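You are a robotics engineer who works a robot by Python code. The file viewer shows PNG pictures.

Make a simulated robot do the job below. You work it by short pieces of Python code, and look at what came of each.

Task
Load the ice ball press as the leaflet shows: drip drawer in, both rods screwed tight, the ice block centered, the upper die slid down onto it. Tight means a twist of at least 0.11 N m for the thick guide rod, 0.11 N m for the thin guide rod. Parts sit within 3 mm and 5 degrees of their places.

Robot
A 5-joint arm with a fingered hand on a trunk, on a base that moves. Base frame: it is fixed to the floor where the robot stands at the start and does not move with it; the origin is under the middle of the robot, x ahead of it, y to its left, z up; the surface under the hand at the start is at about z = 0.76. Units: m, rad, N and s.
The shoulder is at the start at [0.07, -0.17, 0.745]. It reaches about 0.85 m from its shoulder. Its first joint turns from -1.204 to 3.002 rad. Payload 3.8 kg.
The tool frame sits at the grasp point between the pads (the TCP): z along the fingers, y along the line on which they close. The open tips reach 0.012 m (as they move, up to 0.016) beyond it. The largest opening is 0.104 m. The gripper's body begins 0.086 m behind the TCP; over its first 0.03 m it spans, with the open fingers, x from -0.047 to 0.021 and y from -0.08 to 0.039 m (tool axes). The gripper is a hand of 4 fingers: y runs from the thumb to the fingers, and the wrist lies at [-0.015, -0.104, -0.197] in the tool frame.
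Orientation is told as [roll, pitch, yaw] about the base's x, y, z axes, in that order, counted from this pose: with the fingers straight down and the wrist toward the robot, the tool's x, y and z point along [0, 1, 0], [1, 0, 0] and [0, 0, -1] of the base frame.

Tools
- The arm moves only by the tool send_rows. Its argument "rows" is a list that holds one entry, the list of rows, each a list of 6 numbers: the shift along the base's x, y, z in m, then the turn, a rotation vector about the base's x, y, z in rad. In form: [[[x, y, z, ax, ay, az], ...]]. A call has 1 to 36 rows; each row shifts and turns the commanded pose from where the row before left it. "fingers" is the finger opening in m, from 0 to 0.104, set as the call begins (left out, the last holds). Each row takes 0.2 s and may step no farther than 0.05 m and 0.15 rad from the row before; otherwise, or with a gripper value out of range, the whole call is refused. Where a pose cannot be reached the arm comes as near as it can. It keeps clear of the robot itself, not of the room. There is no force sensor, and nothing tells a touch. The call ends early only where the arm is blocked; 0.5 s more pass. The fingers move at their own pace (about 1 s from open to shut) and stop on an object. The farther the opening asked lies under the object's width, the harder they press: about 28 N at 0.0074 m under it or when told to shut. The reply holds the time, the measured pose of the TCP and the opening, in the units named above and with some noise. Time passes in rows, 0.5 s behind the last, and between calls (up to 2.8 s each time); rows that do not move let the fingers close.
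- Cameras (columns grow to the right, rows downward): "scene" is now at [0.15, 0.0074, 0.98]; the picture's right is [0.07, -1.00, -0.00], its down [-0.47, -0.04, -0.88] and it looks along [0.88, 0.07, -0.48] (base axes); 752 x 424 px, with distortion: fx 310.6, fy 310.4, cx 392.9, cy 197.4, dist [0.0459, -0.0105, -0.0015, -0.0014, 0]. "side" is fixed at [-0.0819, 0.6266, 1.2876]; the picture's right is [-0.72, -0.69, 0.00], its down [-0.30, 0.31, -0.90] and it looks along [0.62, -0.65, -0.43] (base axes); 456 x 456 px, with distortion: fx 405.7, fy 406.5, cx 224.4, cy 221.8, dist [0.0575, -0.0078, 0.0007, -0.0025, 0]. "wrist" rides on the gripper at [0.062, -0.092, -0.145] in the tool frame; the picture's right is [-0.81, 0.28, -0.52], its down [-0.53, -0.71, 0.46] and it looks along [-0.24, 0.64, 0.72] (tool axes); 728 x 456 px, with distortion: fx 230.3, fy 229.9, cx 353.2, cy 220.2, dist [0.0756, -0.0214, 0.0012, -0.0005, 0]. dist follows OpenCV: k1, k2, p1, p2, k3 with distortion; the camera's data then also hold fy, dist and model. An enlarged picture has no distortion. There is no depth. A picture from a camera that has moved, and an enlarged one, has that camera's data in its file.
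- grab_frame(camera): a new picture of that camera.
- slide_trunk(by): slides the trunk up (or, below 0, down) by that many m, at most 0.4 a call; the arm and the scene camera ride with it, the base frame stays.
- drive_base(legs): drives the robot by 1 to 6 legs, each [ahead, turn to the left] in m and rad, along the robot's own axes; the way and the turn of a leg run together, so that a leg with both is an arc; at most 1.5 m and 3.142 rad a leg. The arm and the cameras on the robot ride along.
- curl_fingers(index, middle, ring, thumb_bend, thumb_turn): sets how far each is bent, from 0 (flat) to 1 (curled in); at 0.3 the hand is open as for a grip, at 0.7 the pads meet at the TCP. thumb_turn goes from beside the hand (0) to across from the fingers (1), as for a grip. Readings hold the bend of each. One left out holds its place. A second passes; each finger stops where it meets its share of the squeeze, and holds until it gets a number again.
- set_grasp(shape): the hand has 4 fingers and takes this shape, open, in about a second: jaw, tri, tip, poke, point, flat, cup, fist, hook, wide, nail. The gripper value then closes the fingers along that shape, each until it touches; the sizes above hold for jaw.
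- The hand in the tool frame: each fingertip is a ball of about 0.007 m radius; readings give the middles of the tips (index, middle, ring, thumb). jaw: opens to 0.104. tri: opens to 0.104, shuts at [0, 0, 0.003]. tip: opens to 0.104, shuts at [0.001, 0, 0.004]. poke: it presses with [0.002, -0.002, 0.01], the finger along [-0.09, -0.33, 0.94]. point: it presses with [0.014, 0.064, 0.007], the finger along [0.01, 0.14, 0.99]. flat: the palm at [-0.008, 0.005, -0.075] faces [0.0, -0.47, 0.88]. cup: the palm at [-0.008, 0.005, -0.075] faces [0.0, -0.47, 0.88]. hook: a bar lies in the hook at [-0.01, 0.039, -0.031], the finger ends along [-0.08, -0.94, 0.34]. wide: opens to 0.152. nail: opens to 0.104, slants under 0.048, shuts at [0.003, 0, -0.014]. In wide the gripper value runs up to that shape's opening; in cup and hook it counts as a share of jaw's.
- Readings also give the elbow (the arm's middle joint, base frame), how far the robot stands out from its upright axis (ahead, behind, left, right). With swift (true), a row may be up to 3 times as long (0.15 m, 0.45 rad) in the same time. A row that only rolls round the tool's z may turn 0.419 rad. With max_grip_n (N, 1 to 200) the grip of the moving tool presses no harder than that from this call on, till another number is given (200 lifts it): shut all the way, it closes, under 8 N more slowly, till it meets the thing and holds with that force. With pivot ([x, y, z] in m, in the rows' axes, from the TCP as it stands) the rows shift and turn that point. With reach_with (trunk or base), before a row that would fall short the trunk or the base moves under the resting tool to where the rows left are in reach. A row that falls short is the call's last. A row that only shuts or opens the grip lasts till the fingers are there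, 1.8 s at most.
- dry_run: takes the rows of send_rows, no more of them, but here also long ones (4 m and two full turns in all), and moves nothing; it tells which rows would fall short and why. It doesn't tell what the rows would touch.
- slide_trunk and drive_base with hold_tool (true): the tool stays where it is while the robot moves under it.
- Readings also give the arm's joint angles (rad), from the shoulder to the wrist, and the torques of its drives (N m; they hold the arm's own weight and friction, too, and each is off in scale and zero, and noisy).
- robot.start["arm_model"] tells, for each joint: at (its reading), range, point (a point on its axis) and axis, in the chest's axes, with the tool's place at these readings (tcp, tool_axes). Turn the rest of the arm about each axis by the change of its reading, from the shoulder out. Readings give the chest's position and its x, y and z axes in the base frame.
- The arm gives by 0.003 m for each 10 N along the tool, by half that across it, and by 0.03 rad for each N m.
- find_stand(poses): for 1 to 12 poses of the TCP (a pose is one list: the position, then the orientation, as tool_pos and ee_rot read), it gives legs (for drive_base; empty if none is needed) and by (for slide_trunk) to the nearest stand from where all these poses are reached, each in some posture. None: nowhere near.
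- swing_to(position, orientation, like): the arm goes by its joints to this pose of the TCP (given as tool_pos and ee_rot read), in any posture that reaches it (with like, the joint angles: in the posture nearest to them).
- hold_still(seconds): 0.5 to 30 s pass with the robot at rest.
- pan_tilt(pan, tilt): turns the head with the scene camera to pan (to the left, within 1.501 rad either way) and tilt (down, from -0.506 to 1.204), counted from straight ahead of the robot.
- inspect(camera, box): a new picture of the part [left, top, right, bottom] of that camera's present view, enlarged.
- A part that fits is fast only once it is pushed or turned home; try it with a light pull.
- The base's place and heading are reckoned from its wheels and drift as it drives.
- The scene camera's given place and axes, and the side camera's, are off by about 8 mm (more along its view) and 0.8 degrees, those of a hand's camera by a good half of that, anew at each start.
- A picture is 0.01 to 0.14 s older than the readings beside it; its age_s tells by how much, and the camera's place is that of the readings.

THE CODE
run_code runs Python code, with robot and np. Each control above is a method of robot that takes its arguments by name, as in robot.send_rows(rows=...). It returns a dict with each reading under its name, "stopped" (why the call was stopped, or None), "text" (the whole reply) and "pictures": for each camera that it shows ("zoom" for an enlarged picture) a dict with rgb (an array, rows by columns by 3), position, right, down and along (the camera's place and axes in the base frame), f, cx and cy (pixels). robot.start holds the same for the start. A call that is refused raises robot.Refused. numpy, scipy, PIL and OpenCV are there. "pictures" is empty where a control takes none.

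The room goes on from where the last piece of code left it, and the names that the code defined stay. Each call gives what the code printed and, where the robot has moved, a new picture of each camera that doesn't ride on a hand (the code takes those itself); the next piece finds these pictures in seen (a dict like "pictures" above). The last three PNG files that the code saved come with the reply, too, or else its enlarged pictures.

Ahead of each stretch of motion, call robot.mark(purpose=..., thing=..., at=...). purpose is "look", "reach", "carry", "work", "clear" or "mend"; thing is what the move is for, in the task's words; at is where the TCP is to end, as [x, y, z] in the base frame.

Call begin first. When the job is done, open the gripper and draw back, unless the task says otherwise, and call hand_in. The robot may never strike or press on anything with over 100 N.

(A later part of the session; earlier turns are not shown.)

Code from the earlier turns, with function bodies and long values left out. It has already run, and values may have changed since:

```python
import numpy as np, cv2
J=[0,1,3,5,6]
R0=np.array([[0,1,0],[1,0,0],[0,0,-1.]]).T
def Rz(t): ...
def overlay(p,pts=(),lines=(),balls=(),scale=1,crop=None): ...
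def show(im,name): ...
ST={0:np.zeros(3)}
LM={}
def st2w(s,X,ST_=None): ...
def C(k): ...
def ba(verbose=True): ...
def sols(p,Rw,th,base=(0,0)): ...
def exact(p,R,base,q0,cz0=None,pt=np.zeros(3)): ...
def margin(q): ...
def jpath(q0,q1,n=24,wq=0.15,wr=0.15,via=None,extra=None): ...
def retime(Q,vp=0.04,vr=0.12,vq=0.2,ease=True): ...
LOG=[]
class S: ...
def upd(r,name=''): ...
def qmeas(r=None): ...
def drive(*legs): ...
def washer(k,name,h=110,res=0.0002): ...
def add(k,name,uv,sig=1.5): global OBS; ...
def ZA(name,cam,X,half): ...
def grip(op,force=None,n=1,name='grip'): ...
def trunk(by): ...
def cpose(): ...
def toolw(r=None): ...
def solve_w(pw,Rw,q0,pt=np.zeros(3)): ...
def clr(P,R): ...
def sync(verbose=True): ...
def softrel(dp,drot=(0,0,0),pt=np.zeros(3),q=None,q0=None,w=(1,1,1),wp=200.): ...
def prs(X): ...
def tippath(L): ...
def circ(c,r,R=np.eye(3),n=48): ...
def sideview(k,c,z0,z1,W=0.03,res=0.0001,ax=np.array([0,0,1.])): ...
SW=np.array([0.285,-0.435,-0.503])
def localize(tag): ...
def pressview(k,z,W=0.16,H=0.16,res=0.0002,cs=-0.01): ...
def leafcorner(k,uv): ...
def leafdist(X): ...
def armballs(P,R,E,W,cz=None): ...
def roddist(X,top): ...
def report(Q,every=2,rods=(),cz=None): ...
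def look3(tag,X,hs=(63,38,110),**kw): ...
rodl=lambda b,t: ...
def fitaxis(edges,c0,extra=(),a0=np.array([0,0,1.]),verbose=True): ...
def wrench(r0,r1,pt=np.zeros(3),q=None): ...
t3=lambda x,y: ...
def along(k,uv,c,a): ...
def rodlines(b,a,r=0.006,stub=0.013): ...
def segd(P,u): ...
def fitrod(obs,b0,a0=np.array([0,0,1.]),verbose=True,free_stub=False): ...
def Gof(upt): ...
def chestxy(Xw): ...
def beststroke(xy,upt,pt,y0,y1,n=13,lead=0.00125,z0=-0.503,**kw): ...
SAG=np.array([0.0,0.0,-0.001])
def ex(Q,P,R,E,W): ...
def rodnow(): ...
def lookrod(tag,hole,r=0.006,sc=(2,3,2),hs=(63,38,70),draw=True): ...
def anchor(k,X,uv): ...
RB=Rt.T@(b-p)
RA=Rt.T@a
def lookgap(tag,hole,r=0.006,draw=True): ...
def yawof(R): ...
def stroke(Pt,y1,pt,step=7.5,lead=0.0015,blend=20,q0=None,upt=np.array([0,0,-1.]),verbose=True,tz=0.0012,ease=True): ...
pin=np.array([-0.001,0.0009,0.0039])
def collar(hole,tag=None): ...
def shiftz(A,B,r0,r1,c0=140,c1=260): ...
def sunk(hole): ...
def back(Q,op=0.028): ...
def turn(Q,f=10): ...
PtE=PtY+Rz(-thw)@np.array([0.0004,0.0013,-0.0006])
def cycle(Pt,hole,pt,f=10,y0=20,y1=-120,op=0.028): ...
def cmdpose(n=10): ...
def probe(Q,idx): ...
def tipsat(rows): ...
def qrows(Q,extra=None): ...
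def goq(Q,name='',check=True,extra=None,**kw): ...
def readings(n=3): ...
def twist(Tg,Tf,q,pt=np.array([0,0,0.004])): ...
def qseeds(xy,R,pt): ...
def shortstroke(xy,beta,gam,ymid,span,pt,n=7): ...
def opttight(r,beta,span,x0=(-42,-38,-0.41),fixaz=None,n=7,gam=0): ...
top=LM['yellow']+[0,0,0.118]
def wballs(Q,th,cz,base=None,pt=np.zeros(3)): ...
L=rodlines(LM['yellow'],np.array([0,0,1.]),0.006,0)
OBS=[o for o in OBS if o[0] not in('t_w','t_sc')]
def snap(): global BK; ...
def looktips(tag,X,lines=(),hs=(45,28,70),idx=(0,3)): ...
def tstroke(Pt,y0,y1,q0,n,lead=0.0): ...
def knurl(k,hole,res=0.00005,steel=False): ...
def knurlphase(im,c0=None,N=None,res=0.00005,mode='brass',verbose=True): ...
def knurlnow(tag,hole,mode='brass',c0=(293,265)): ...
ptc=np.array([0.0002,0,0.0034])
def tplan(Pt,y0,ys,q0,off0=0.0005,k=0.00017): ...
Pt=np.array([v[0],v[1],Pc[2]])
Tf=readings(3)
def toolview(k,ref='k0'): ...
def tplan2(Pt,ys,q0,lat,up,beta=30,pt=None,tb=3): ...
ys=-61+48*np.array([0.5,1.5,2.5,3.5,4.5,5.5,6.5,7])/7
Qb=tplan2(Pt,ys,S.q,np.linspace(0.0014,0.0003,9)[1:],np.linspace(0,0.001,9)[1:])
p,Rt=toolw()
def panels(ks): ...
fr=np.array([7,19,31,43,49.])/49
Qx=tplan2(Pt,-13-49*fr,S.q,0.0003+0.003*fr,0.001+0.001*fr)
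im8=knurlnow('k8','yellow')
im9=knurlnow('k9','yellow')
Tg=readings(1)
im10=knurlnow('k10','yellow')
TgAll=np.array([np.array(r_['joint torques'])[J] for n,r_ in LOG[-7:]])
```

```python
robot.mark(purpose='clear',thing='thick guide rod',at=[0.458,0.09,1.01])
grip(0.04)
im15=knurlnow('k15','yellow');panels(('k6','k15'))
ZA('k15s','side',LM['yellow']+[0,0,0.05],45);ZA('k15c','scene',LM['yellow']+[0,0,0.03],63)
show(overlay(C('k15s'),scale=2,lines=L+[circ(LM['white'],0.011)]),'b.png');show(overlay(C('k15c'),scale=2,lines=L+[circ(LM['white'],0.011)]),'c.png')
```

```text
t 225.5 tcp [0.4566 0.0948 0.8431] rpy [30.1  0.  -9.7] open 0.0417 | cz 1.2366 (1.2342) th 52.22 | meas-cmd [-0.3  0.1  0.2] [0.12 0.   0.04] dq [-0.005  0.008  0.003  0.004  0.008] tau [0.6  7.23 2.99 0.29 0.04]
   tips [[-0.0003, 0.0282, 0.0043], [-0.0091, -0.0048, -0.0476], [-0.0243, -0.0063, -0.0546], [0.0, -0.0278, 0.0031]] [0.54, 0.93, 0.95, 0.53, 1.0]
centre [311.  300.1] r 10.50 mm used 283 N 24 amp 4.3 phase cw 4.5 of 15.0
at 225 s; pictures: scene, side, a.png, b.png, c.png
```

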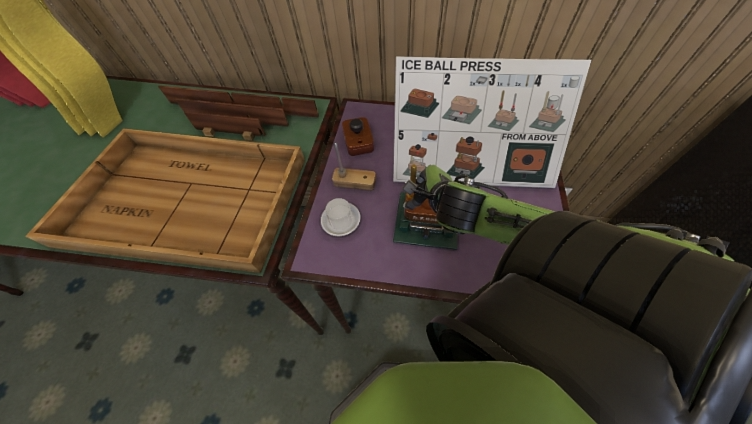

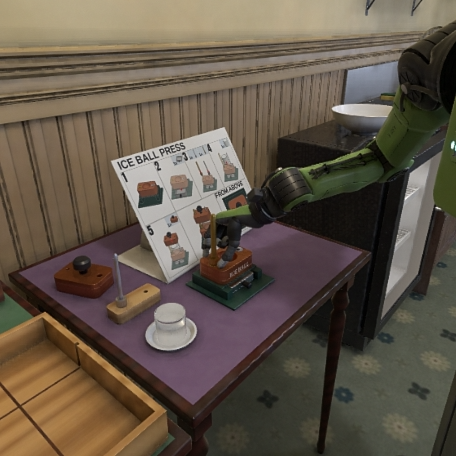

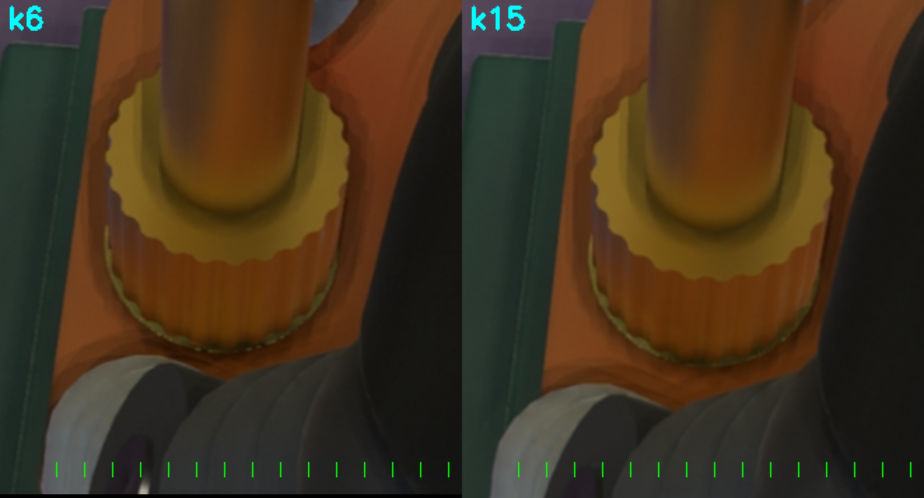

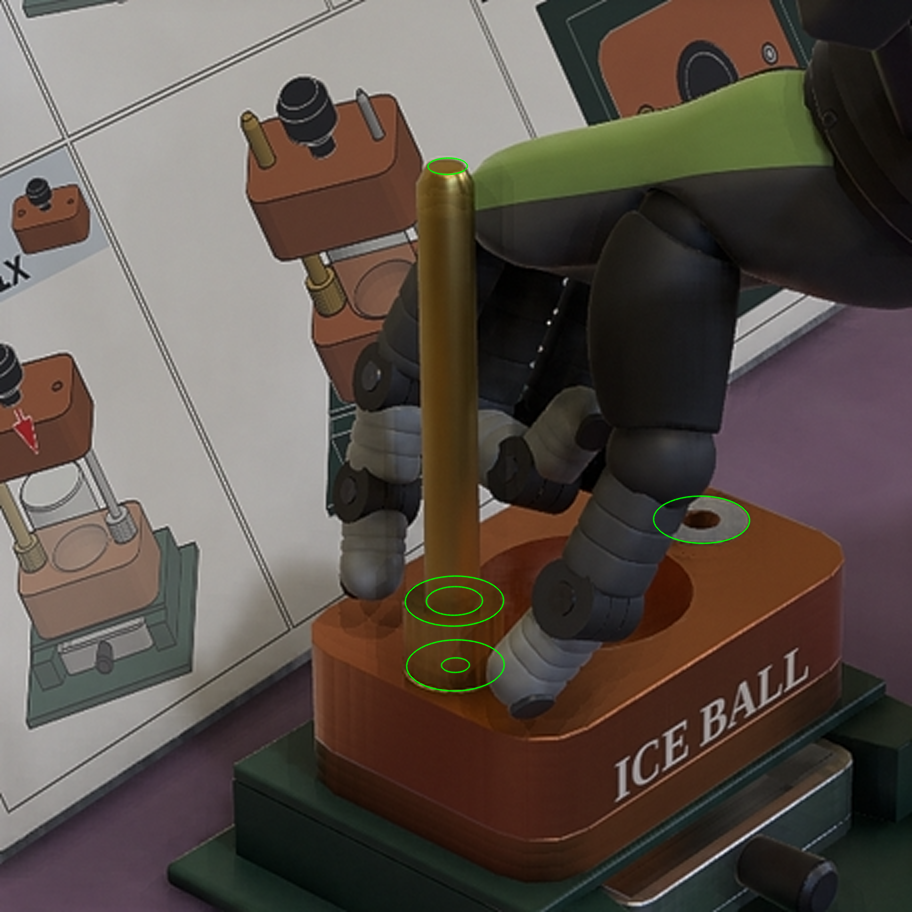

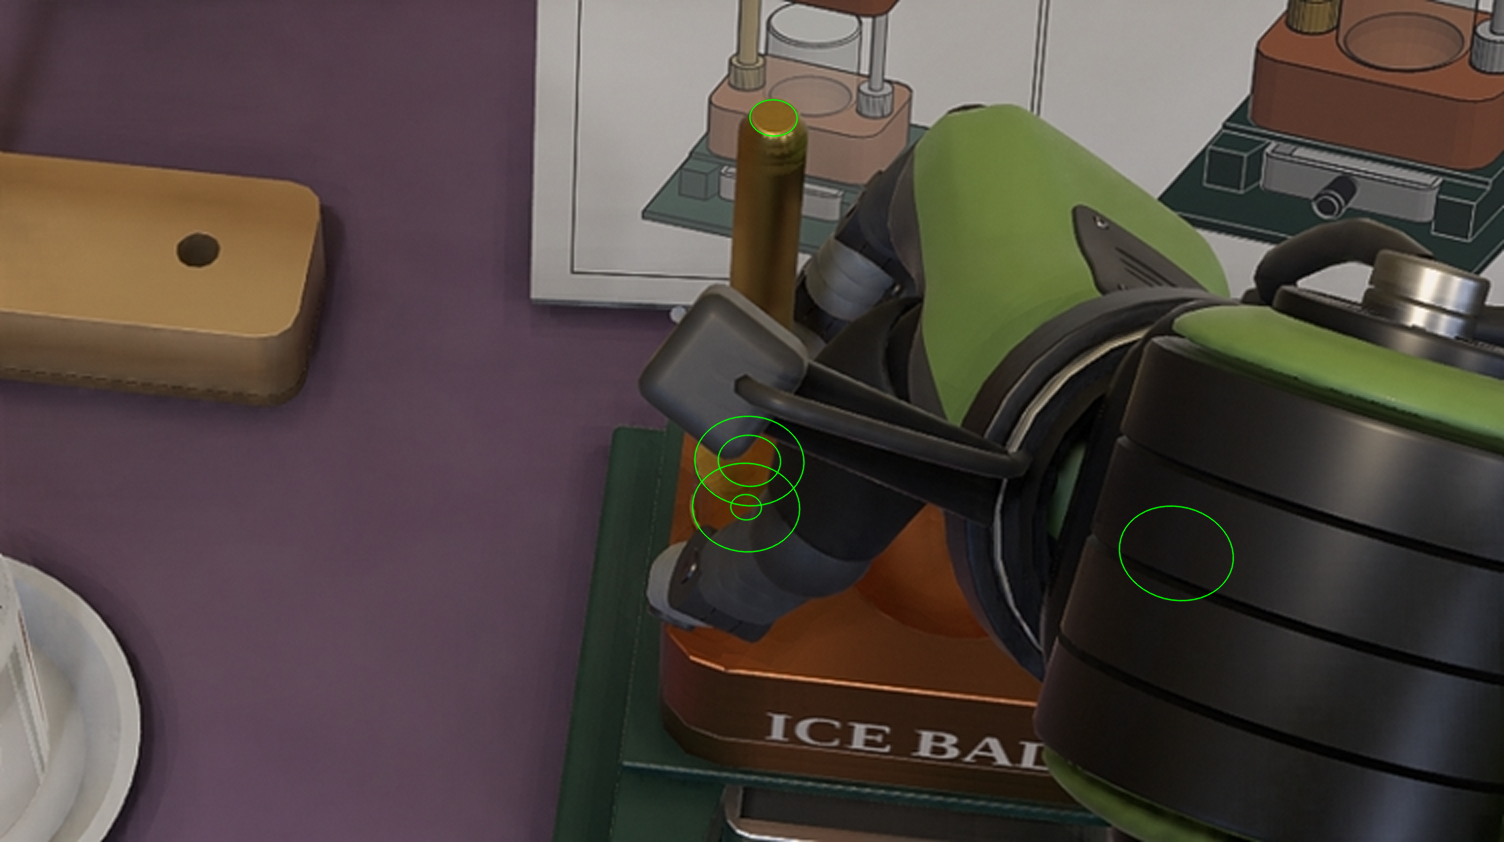

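```python
cw=st2w(S.stand,cpose()[0]+SAG);thn=cpose()[1]+ST[S.stand][2];print(cw,np.degrees(thn))
d=LM['white']-cw;azw=np.degrees(np.arctan2(d[1],d[0]));print('white r',np.hypot(*d[:2]),'az',azw,'heading',azw+56.7)
thW=np.radians(azw+56.7)
pg=LM['thintop']-[0,0,0.012]
for yaw in range(-60,100,10):
    for q,cz in sols(pg,Rz(np.radians(yaw))@R0,thW,cw[:2]):
        X,r,Pw,Rw=wballs(q[None],thW,cz+0.001);print(yaw,q.round(2),'cz %.3f'%cz,'margin %.2f'%margin(q),'leaf %.3f'%(leafdist(X[0])-r).min(),'thick %.3f'%(roddist(X[0],top)-r).min(),'knob %.3f'%(roddist(X[0],LM['knobtop'])-r).min())
print(RB,RA,pin,PtE,SW)
```

```text
[-0.0542 -0.0087  1.2356] 51.63251661541914
white r 0.5167338874164787 az 1.458838709623206 heading 58.15883870962321
20 [ 0.32  0.39  1.75 -1.55  0.64] cz 1.270 margin 0.46 leaf 0.113 thick 0.080 knob 0.127
30 [ 0.24  0.31  1.24 -0.91  0.51] cz 1.446 margin 0.71 leaf 0.116 thick 0.132 knob 0.130
50 [-1.06  2.55  1.78 -0.36  2.66] cz 1.236 margin 0.02 leaf 0.125 thick 0.124 knob 0.137
60 [ 2.28  0.32  0.36 -2.   -0.34] cz 0.633 margin 0.01 leaf 0.123 thick 0.026 knob 0.141
60 [-0.9   2.46  1.8  -0.2   2.43] cz 1.188 margin 0.11 leaf 0.123 thick 0.123 knob 0.141
70 [-0.8   2.4   1.77 -0.02  2.24] cz 1.153 margin 0.16 leaf 0.119 thick 0.125 knob 0.142
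80 [-0.72  2.37  1.72  0.18  2.09] cz 1.120 margin 0.19 leaf 0.115 thick 0.120 knob 0.144
90 [-0.65  2.37  1.65  0.4   1.97] cz 1.079 margin 0.19 leaf 0.106 thick 0.110 knob 0.147
[ 0.0025 -0.0036  0.0711] [-0.034   0.0796 -0.9962] [-0.001   0.0009  0.0039] [ 0.2879 -0.4364 -0.5073] [ 0.285 -0.435 -0.503]
at 225 s; pictures: none, as the robot has not moved
```

```python
ptp=np.array([0.0005,0,0.0036]);GD=0.015
pg=LM['thintop']-[0,0,GD]
q,cz,e=exact(pg-SAG,Rz(np.radians(29))@R0,(cw[0],cw[1],thW),np.array([0.24,0.31,1.24,-0.91,0.51]),pt=ptp);print(q,cz,e)
czh=cz+0.04
trunk(czh-S.cz)
robot.mark(purpose='reach',thing='thin guide rod',at=[0.529,0.280,0.892])
drive((0,(thW-thn)*1.008))
localize('u1')
add('u1_press','white',washer('u1_press','white'),1.0)
ba()
ZA('u1_rod','scene',LM['thintop']-[0,0,0.06],63);ZA('u1_rods','side',LM['thintop']-[0,0,0.06],45)
b0=LM['thintop']-[0,0,0.118];Lt=rodlines(b0,np.array([0,0,1.]),0.004,0)
show(overlay(C('u1_rod'),scale=2,lines=Lt),'a.png');show(overlay(C('u1_rods'),scale=2,lines=Lt),'b.png');show(overlay(C('u1_press'),scale=2,lines=L+[circ(LM['white'],0.011)]),'c.png')
```

```text
[ 0.2297  0.3156  1.3167 -0.9804  0.5266] 1.4298264538646985 6.220543682474424e-16
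t 228.7 tcp [0.4565 0.0939 1.0744] rpy [30.3 -0.1 -9.7] open 0.0417 | cz 1.4698 (1.4675) th 52.22 | meas-cmd [-0.4 -0.8 -1.7] [ 0.21 -0.13  0.1 ] dq [-0.005  0.01   0.003  0.004  0.01 ] tau [1.05 7.74 3.14 0.29 0.06]
t 230.2 tcp [0.4415 0.154  1.0751] rpy [30.1 -0.1 -3.2] open 0.0417 | cz 1.4698 (1.4680) th 58.76 | meas-cmd [-0.4  1.  -1. ] [ 0.11 -0.1   0.09] dq [-0.005  0.008  0.003  0.004  0.008] tau [1.17 7.88 2.85 0.25 0.05]
u1_leaf leaflet matches 6
u1_press white dia 21.7 21.8 off mm [-0.4  0.1]
rms 1.626830367185425
bad [('whand', 't0_3', array([  3.3, -12. ])), ('d_sc', 'drawerinFL', array([-3. ,  0.2])), ('u1_leaf', 'lf7', array([-18.7, -11.6]))]
scene [-0.0061 -0.0012  0.0035  0.0061 -0.0099  0.0026] [0.0007 0.0008 0.0003 0.0013 0.0012 0.0004]
side [ 0.0047 -0.0033  0.0005 -0.0023 -0.0003  0.0024] [0.0022 0.0017 0.0012 0.0016 0.0021 0.0012]
wrist [ 0.0012 -0.0036  0.0084  0.0097 -0.0002  0.0004] [0.0007 0.0008 0.0007 0.0029 0.0031 0.0015]
{0: array([0., 0., 0.]), 1: array([ 0.001 ,  0.0006, -0.0033]), 2: array([ 0.0014, -0.0004, -0.0075]), 3: array([ 0.0018, -0.001 , -0.0099]), 4: array([ 0.0015, -0.0005, -0.0102]), 5: array([ 0.002 , -0.0011, -0.0098])}
at 230 s; pictures: scene, side, a.png, b.png, c.png
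```

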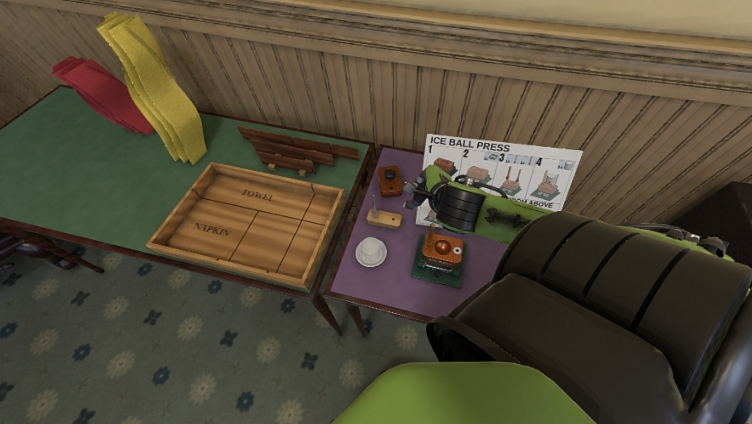

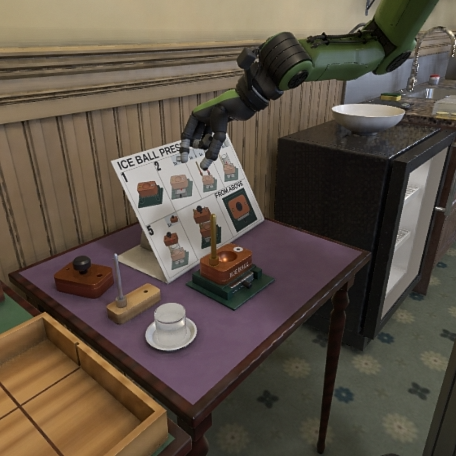

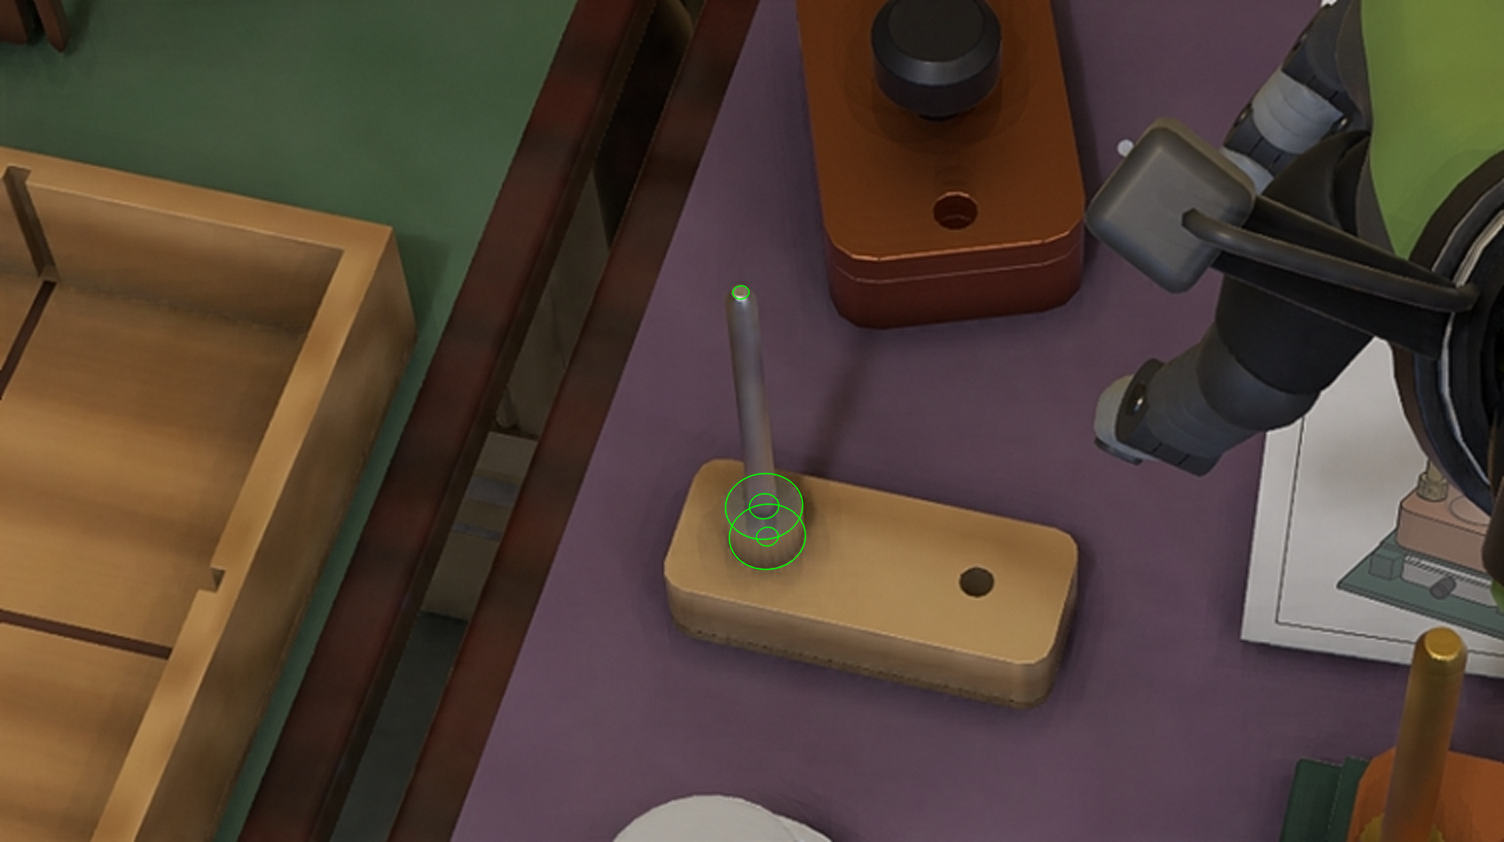

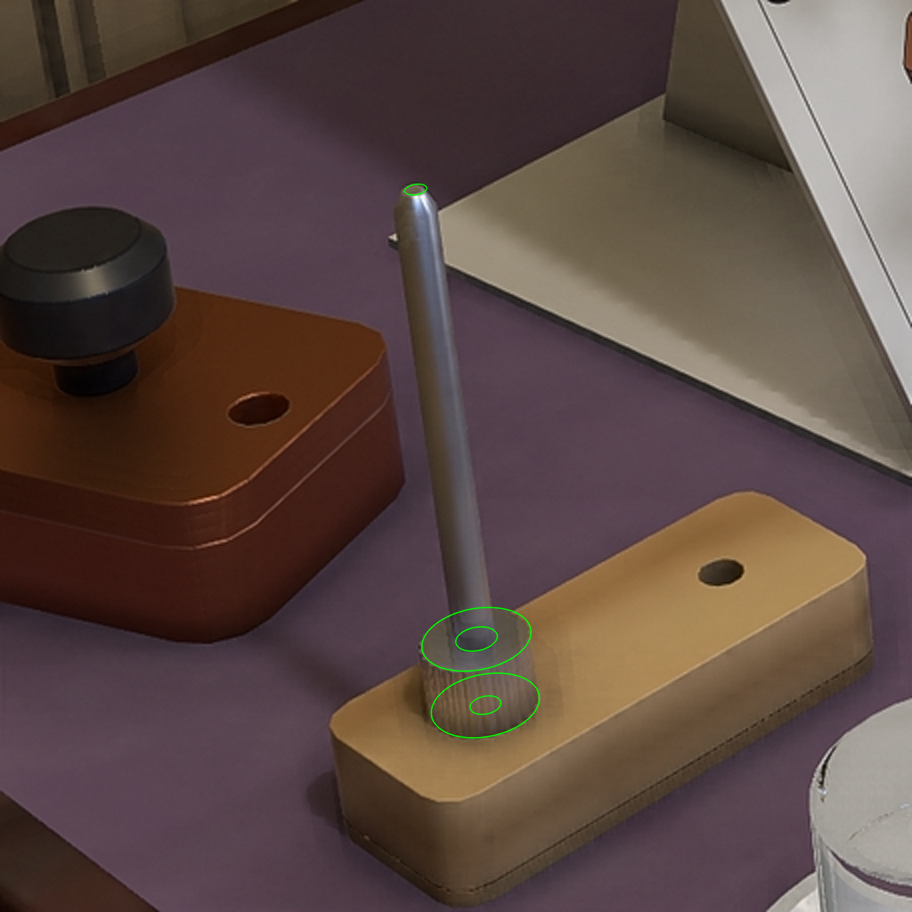

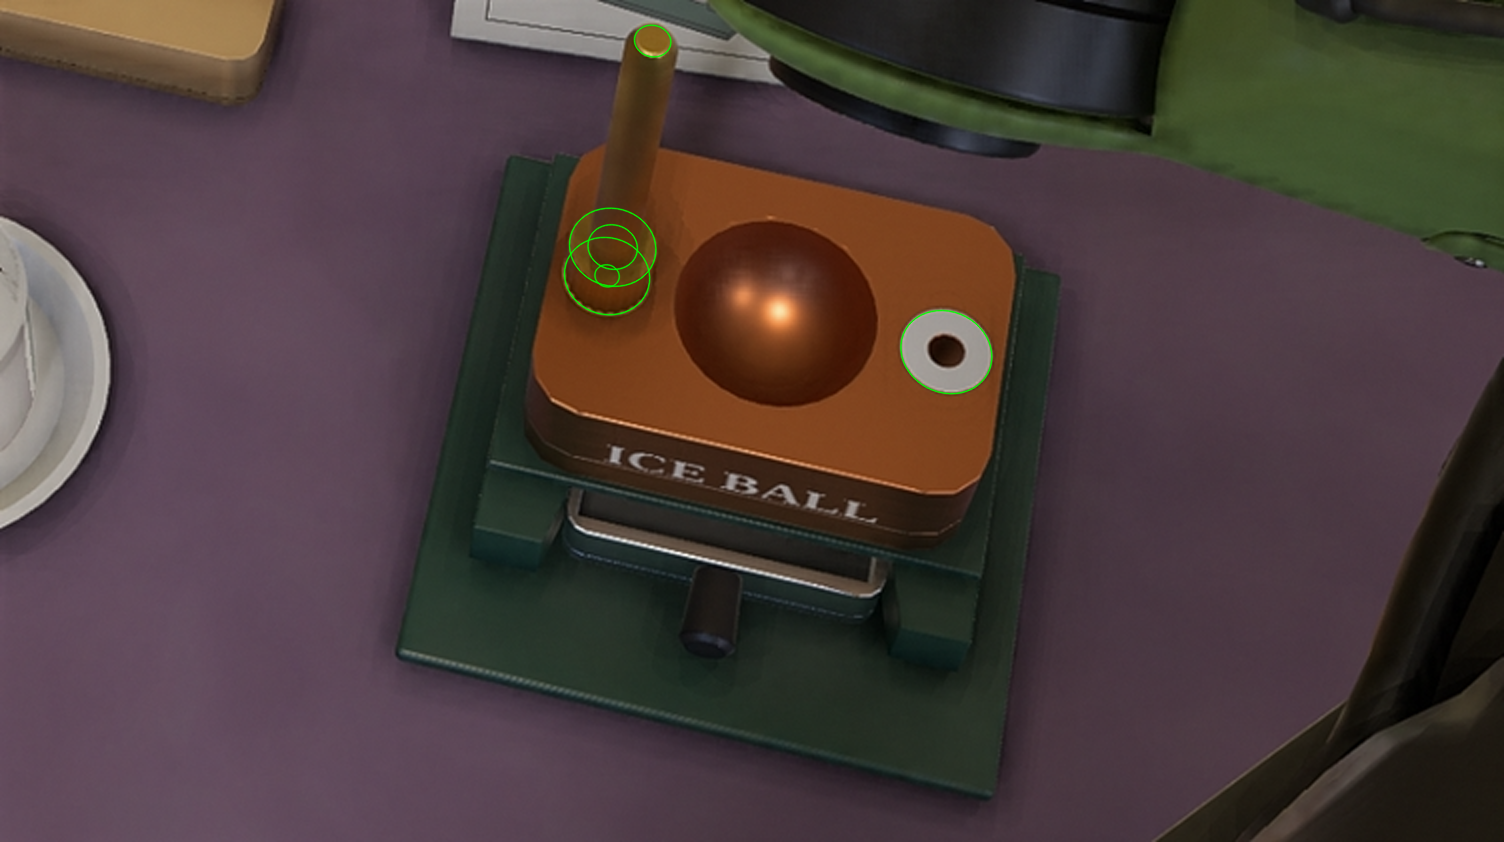

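```python
OBS=[o for o in OBS if not(o[0]=='u1_leaf' and o[1]=='lf7')];ba(False);snap()
print([r_['chest position'][2] for n,r_ in LOG[-12:]])
S.cz=1.4682
pg=LM['thintop']-[0,0,GD];print(pg)
qg,czg=solve_w(pg,Rz(np.radians(29))@R0,np.array([0.23,0.3156,1.3167,-0.98,0.5266]),pt=ptp);print(qg,czg,S.cz-czg)
Q=retime(jpath(S.q,qg,n=16,wq=0.25),vp=0.04,vr=0.13,vq=0.2)
report(Q,every=1,rods=(top,LM['thintop']))
```

```text
[1.2364, 1.2356, 1.2359, 1.2358, 1.2351, 1.2352, 1.2352, 1.2345, 1.2349, 1.2342, 1.4675, 1.468]
[0.5291 0.2796 0.889 ]
[ 0.2275  0.3158  1.3208 -0.9823  0.5271] 1.4295624653277663 0.03863753467223363
0 [0.4454 0.1476 1.0735] [30.  -0.  -3.9] [-0.49  0.83  2.27 -1.19  1.89] leaf 0.204 ['0.130', '0.211']
1 [0.453  0.1538 1.0647] [28.8 -1.  -2.7] [-0.44  0.78  2.23 -1.17  1.8 ] leaf 0.193 ['0.127', '0.199']
2 [0.4674 0.1675 1.0465] [26.1 -2.6  0. ] [-0.36  0.69  2.13 -1.14  1.63] leaf 0.171 ['0.118', '0.173']
3 [0.4808 0.183  1.0274] [22.8 -3.8  3.2] [-0.27  0.61  2.02 -1.11  1.45] leaf 0.150 ['0.112', '0.146']
4 [0.493  0.2001 1.0078] [18.9 -4.5  6.9] [-0.18  0.54  1.9  -1.08  1.27] leaf 0.134 ['0.112', '0.119']
5 [0.504  0.2184 0.9883] [14.7 -4.5 11.3] [-0.09  0.48  1.78 -1.06  1.09] leaf 0.123 ['0.120', '0.091']
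6 [0.5136 0.2373 0.9693] [10.1 -3.9 16.2] [ 0.01  0.42  1.65 -1.04  0.92] leaf 0.121 ['0.129', '0.065']
7 [0.5213 0.2551 0.9524] [ 5.8 -2.7 21.3] [ 0.1   0.37  1.52 -1.01  0.75] leaf 0.117 ['0.141', '0.043']
8 [0.5271 0.2715 0.9377] [ 1.8 -1.  26.4] [ 0.19  0.33  1.39 -0.99  0.6 ] leaf 0.121 ['0.151', '0.031']
9 [0.5293 0.2792 0.9312] [ 0.  0. 29.] [ 0.23  0.32  1.32 -0.98  0.53] leaf 0.125 ['0.156', '0.029']
at 230 s; pictures: none, as the robot has not moved
```

```python
goq(Q,'to thin',fingers=0.026,max_grip_n=10.0)
p,Rt=toolw();print(((p+Rt@ptp-LM['thintop'])*1000).round(1),S.r['fingertips'])
looktips('u2',LM['thintop']+[0,0,0.01],Lt,hs=(63,38,80))
```

```text
t 232.4 tcp [0.5236 0.2855 0.9322] rpy [-0.1  0.2 29.6] open 0.0245 | cz 1.4682 (1.4680) th 58.77 | meas-cmd [-0.9  0.3 -0. ] [-0.13  0.12  0.01] dq [ 0.001 -0.002  0.002 -0.006 -0.   ] tau [8.8  5.23 4.22 0.63 0.12]
[-0.9  0.1 24.6] [[0.0, 0.0193, 0.0048], [-0.008, -0.0044, -0.0471], [-0.0243, -0.0063, -0.0546], [-0.0003, -0.0214, 0.0035]]
at 232 s; pictures: scene, side, a.png, b.png, c.png
```

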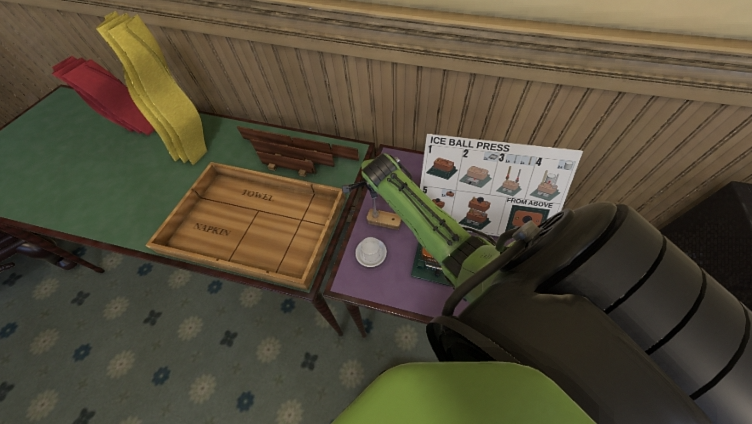

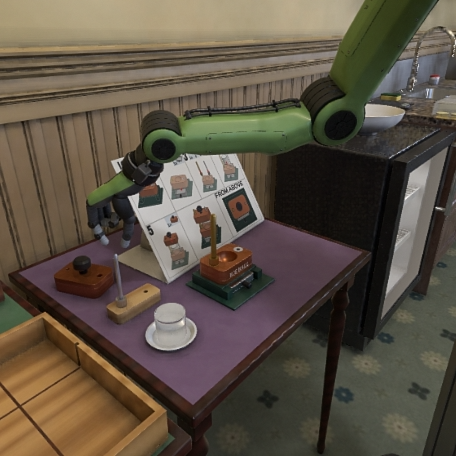

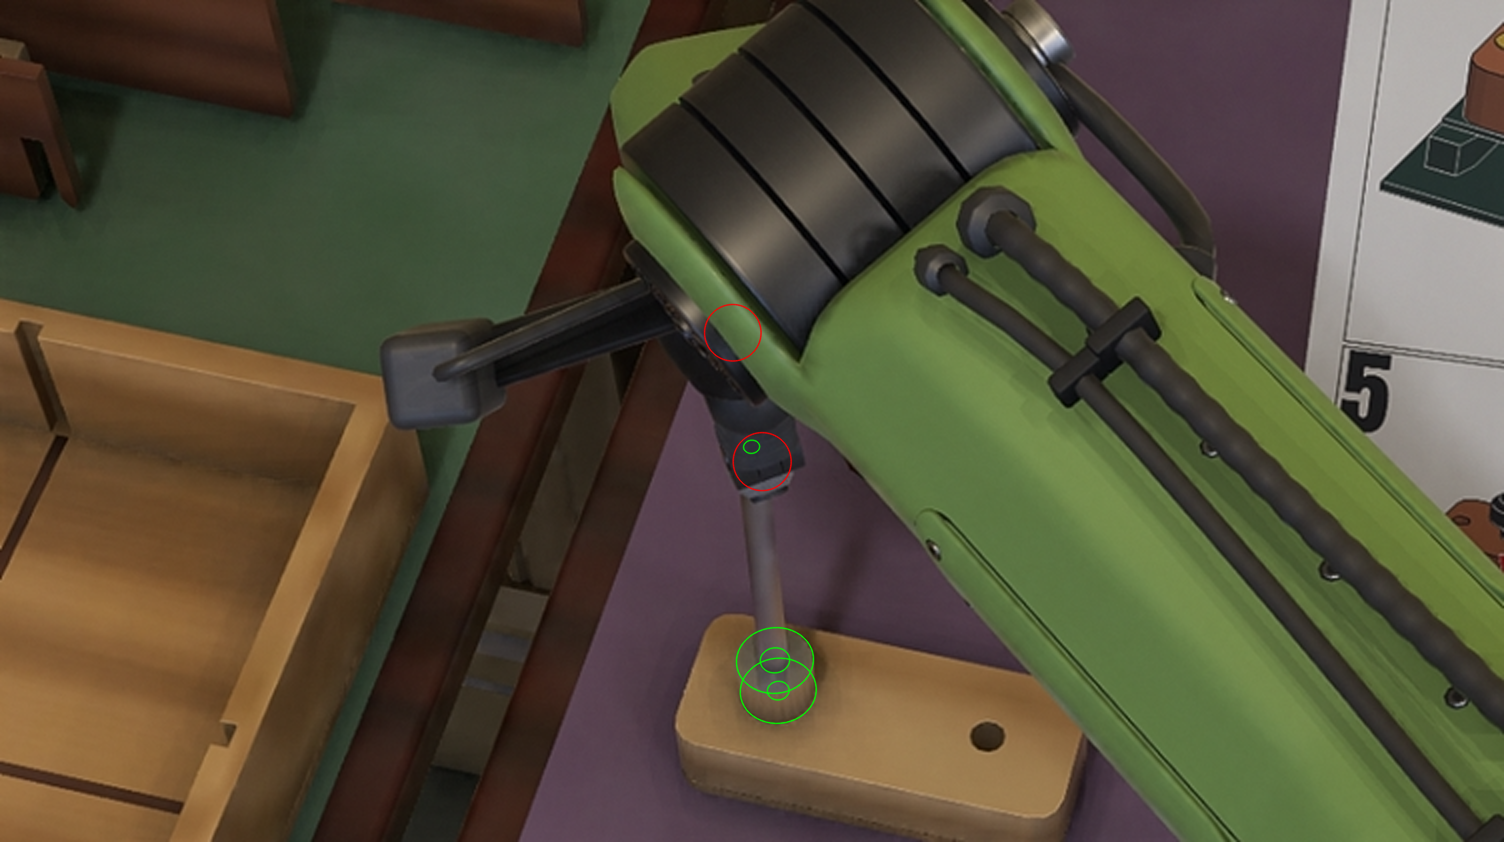

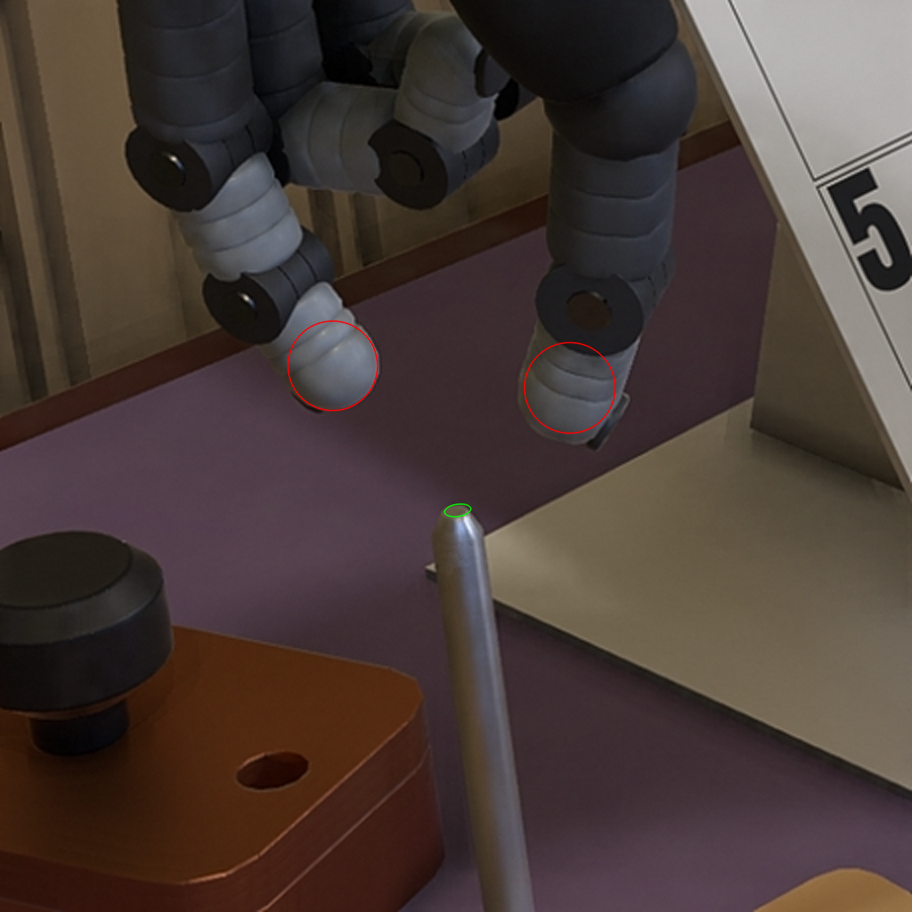

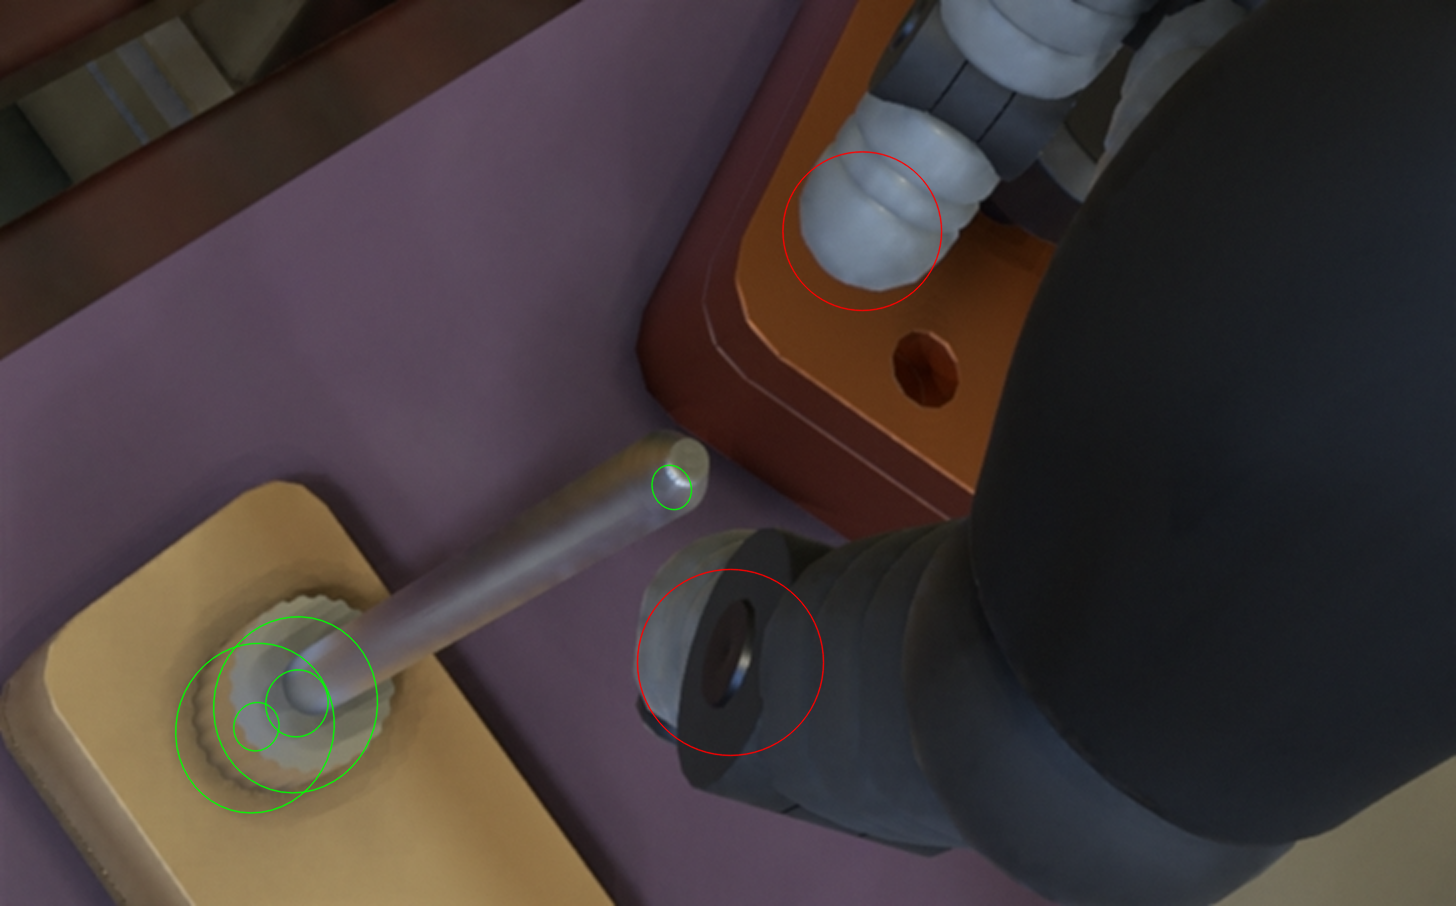

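```python
trunk(-0.039)
p,Rt=toolw();print(((p+Rt@ptp-LM['thintop'])*1000).round(1))
grip(0.0,10)
p,Rt=toolw();print(((p+Rt@ptp-LM['thintop'])*1000).round(1))
looktips('u3',LM['thintop']-[0,0,0.04],Lt,hs=(63,45,90))
```

```text
t 233.5 tcp [0.522  0.2842 0.8924] rpy [ 0.1  0.1 29.5] open 0.0245 | cz 1.4292 (1.4310) th 58.77 | meas-cmd [-2.4 -0.8 -0.8] [ 0.07  0.11 -0.11] dq [-0.001 -0.002  0.    -0.002  0.002] tau [9.22 4.5  3.94 0.64 0.12]
[ -2.5  -1.2 -15.2]
t 235.2 tcp [0.5224 0.2841 0.8919] rpy [ 0.1  0.1 29.5] open 0.0052 | cz 1.4292 (1.4310) th 58.77 | meas-cmd [-2.  -0.8 -1.3] [ 0.07  0.11 -0.11] dq [-0.001 -0.002  0.    -0.002  0.002] tau [9.38 5.16 4.74 0.57 0.09]
   tips [[0.0005, 0.0092, 0.0045], [-0.0079, -0.004, -0.0527], [-0.0247, -0.0071, -0.0611], [0.0, -0.0091, 0.0033]] [0.68, 0.97, 0.99, 0.69, 1.0]
[ -2.1  -1.3 -15.7]
at 235 s; pictures: scene, side, a.png, b.png, c.png
```

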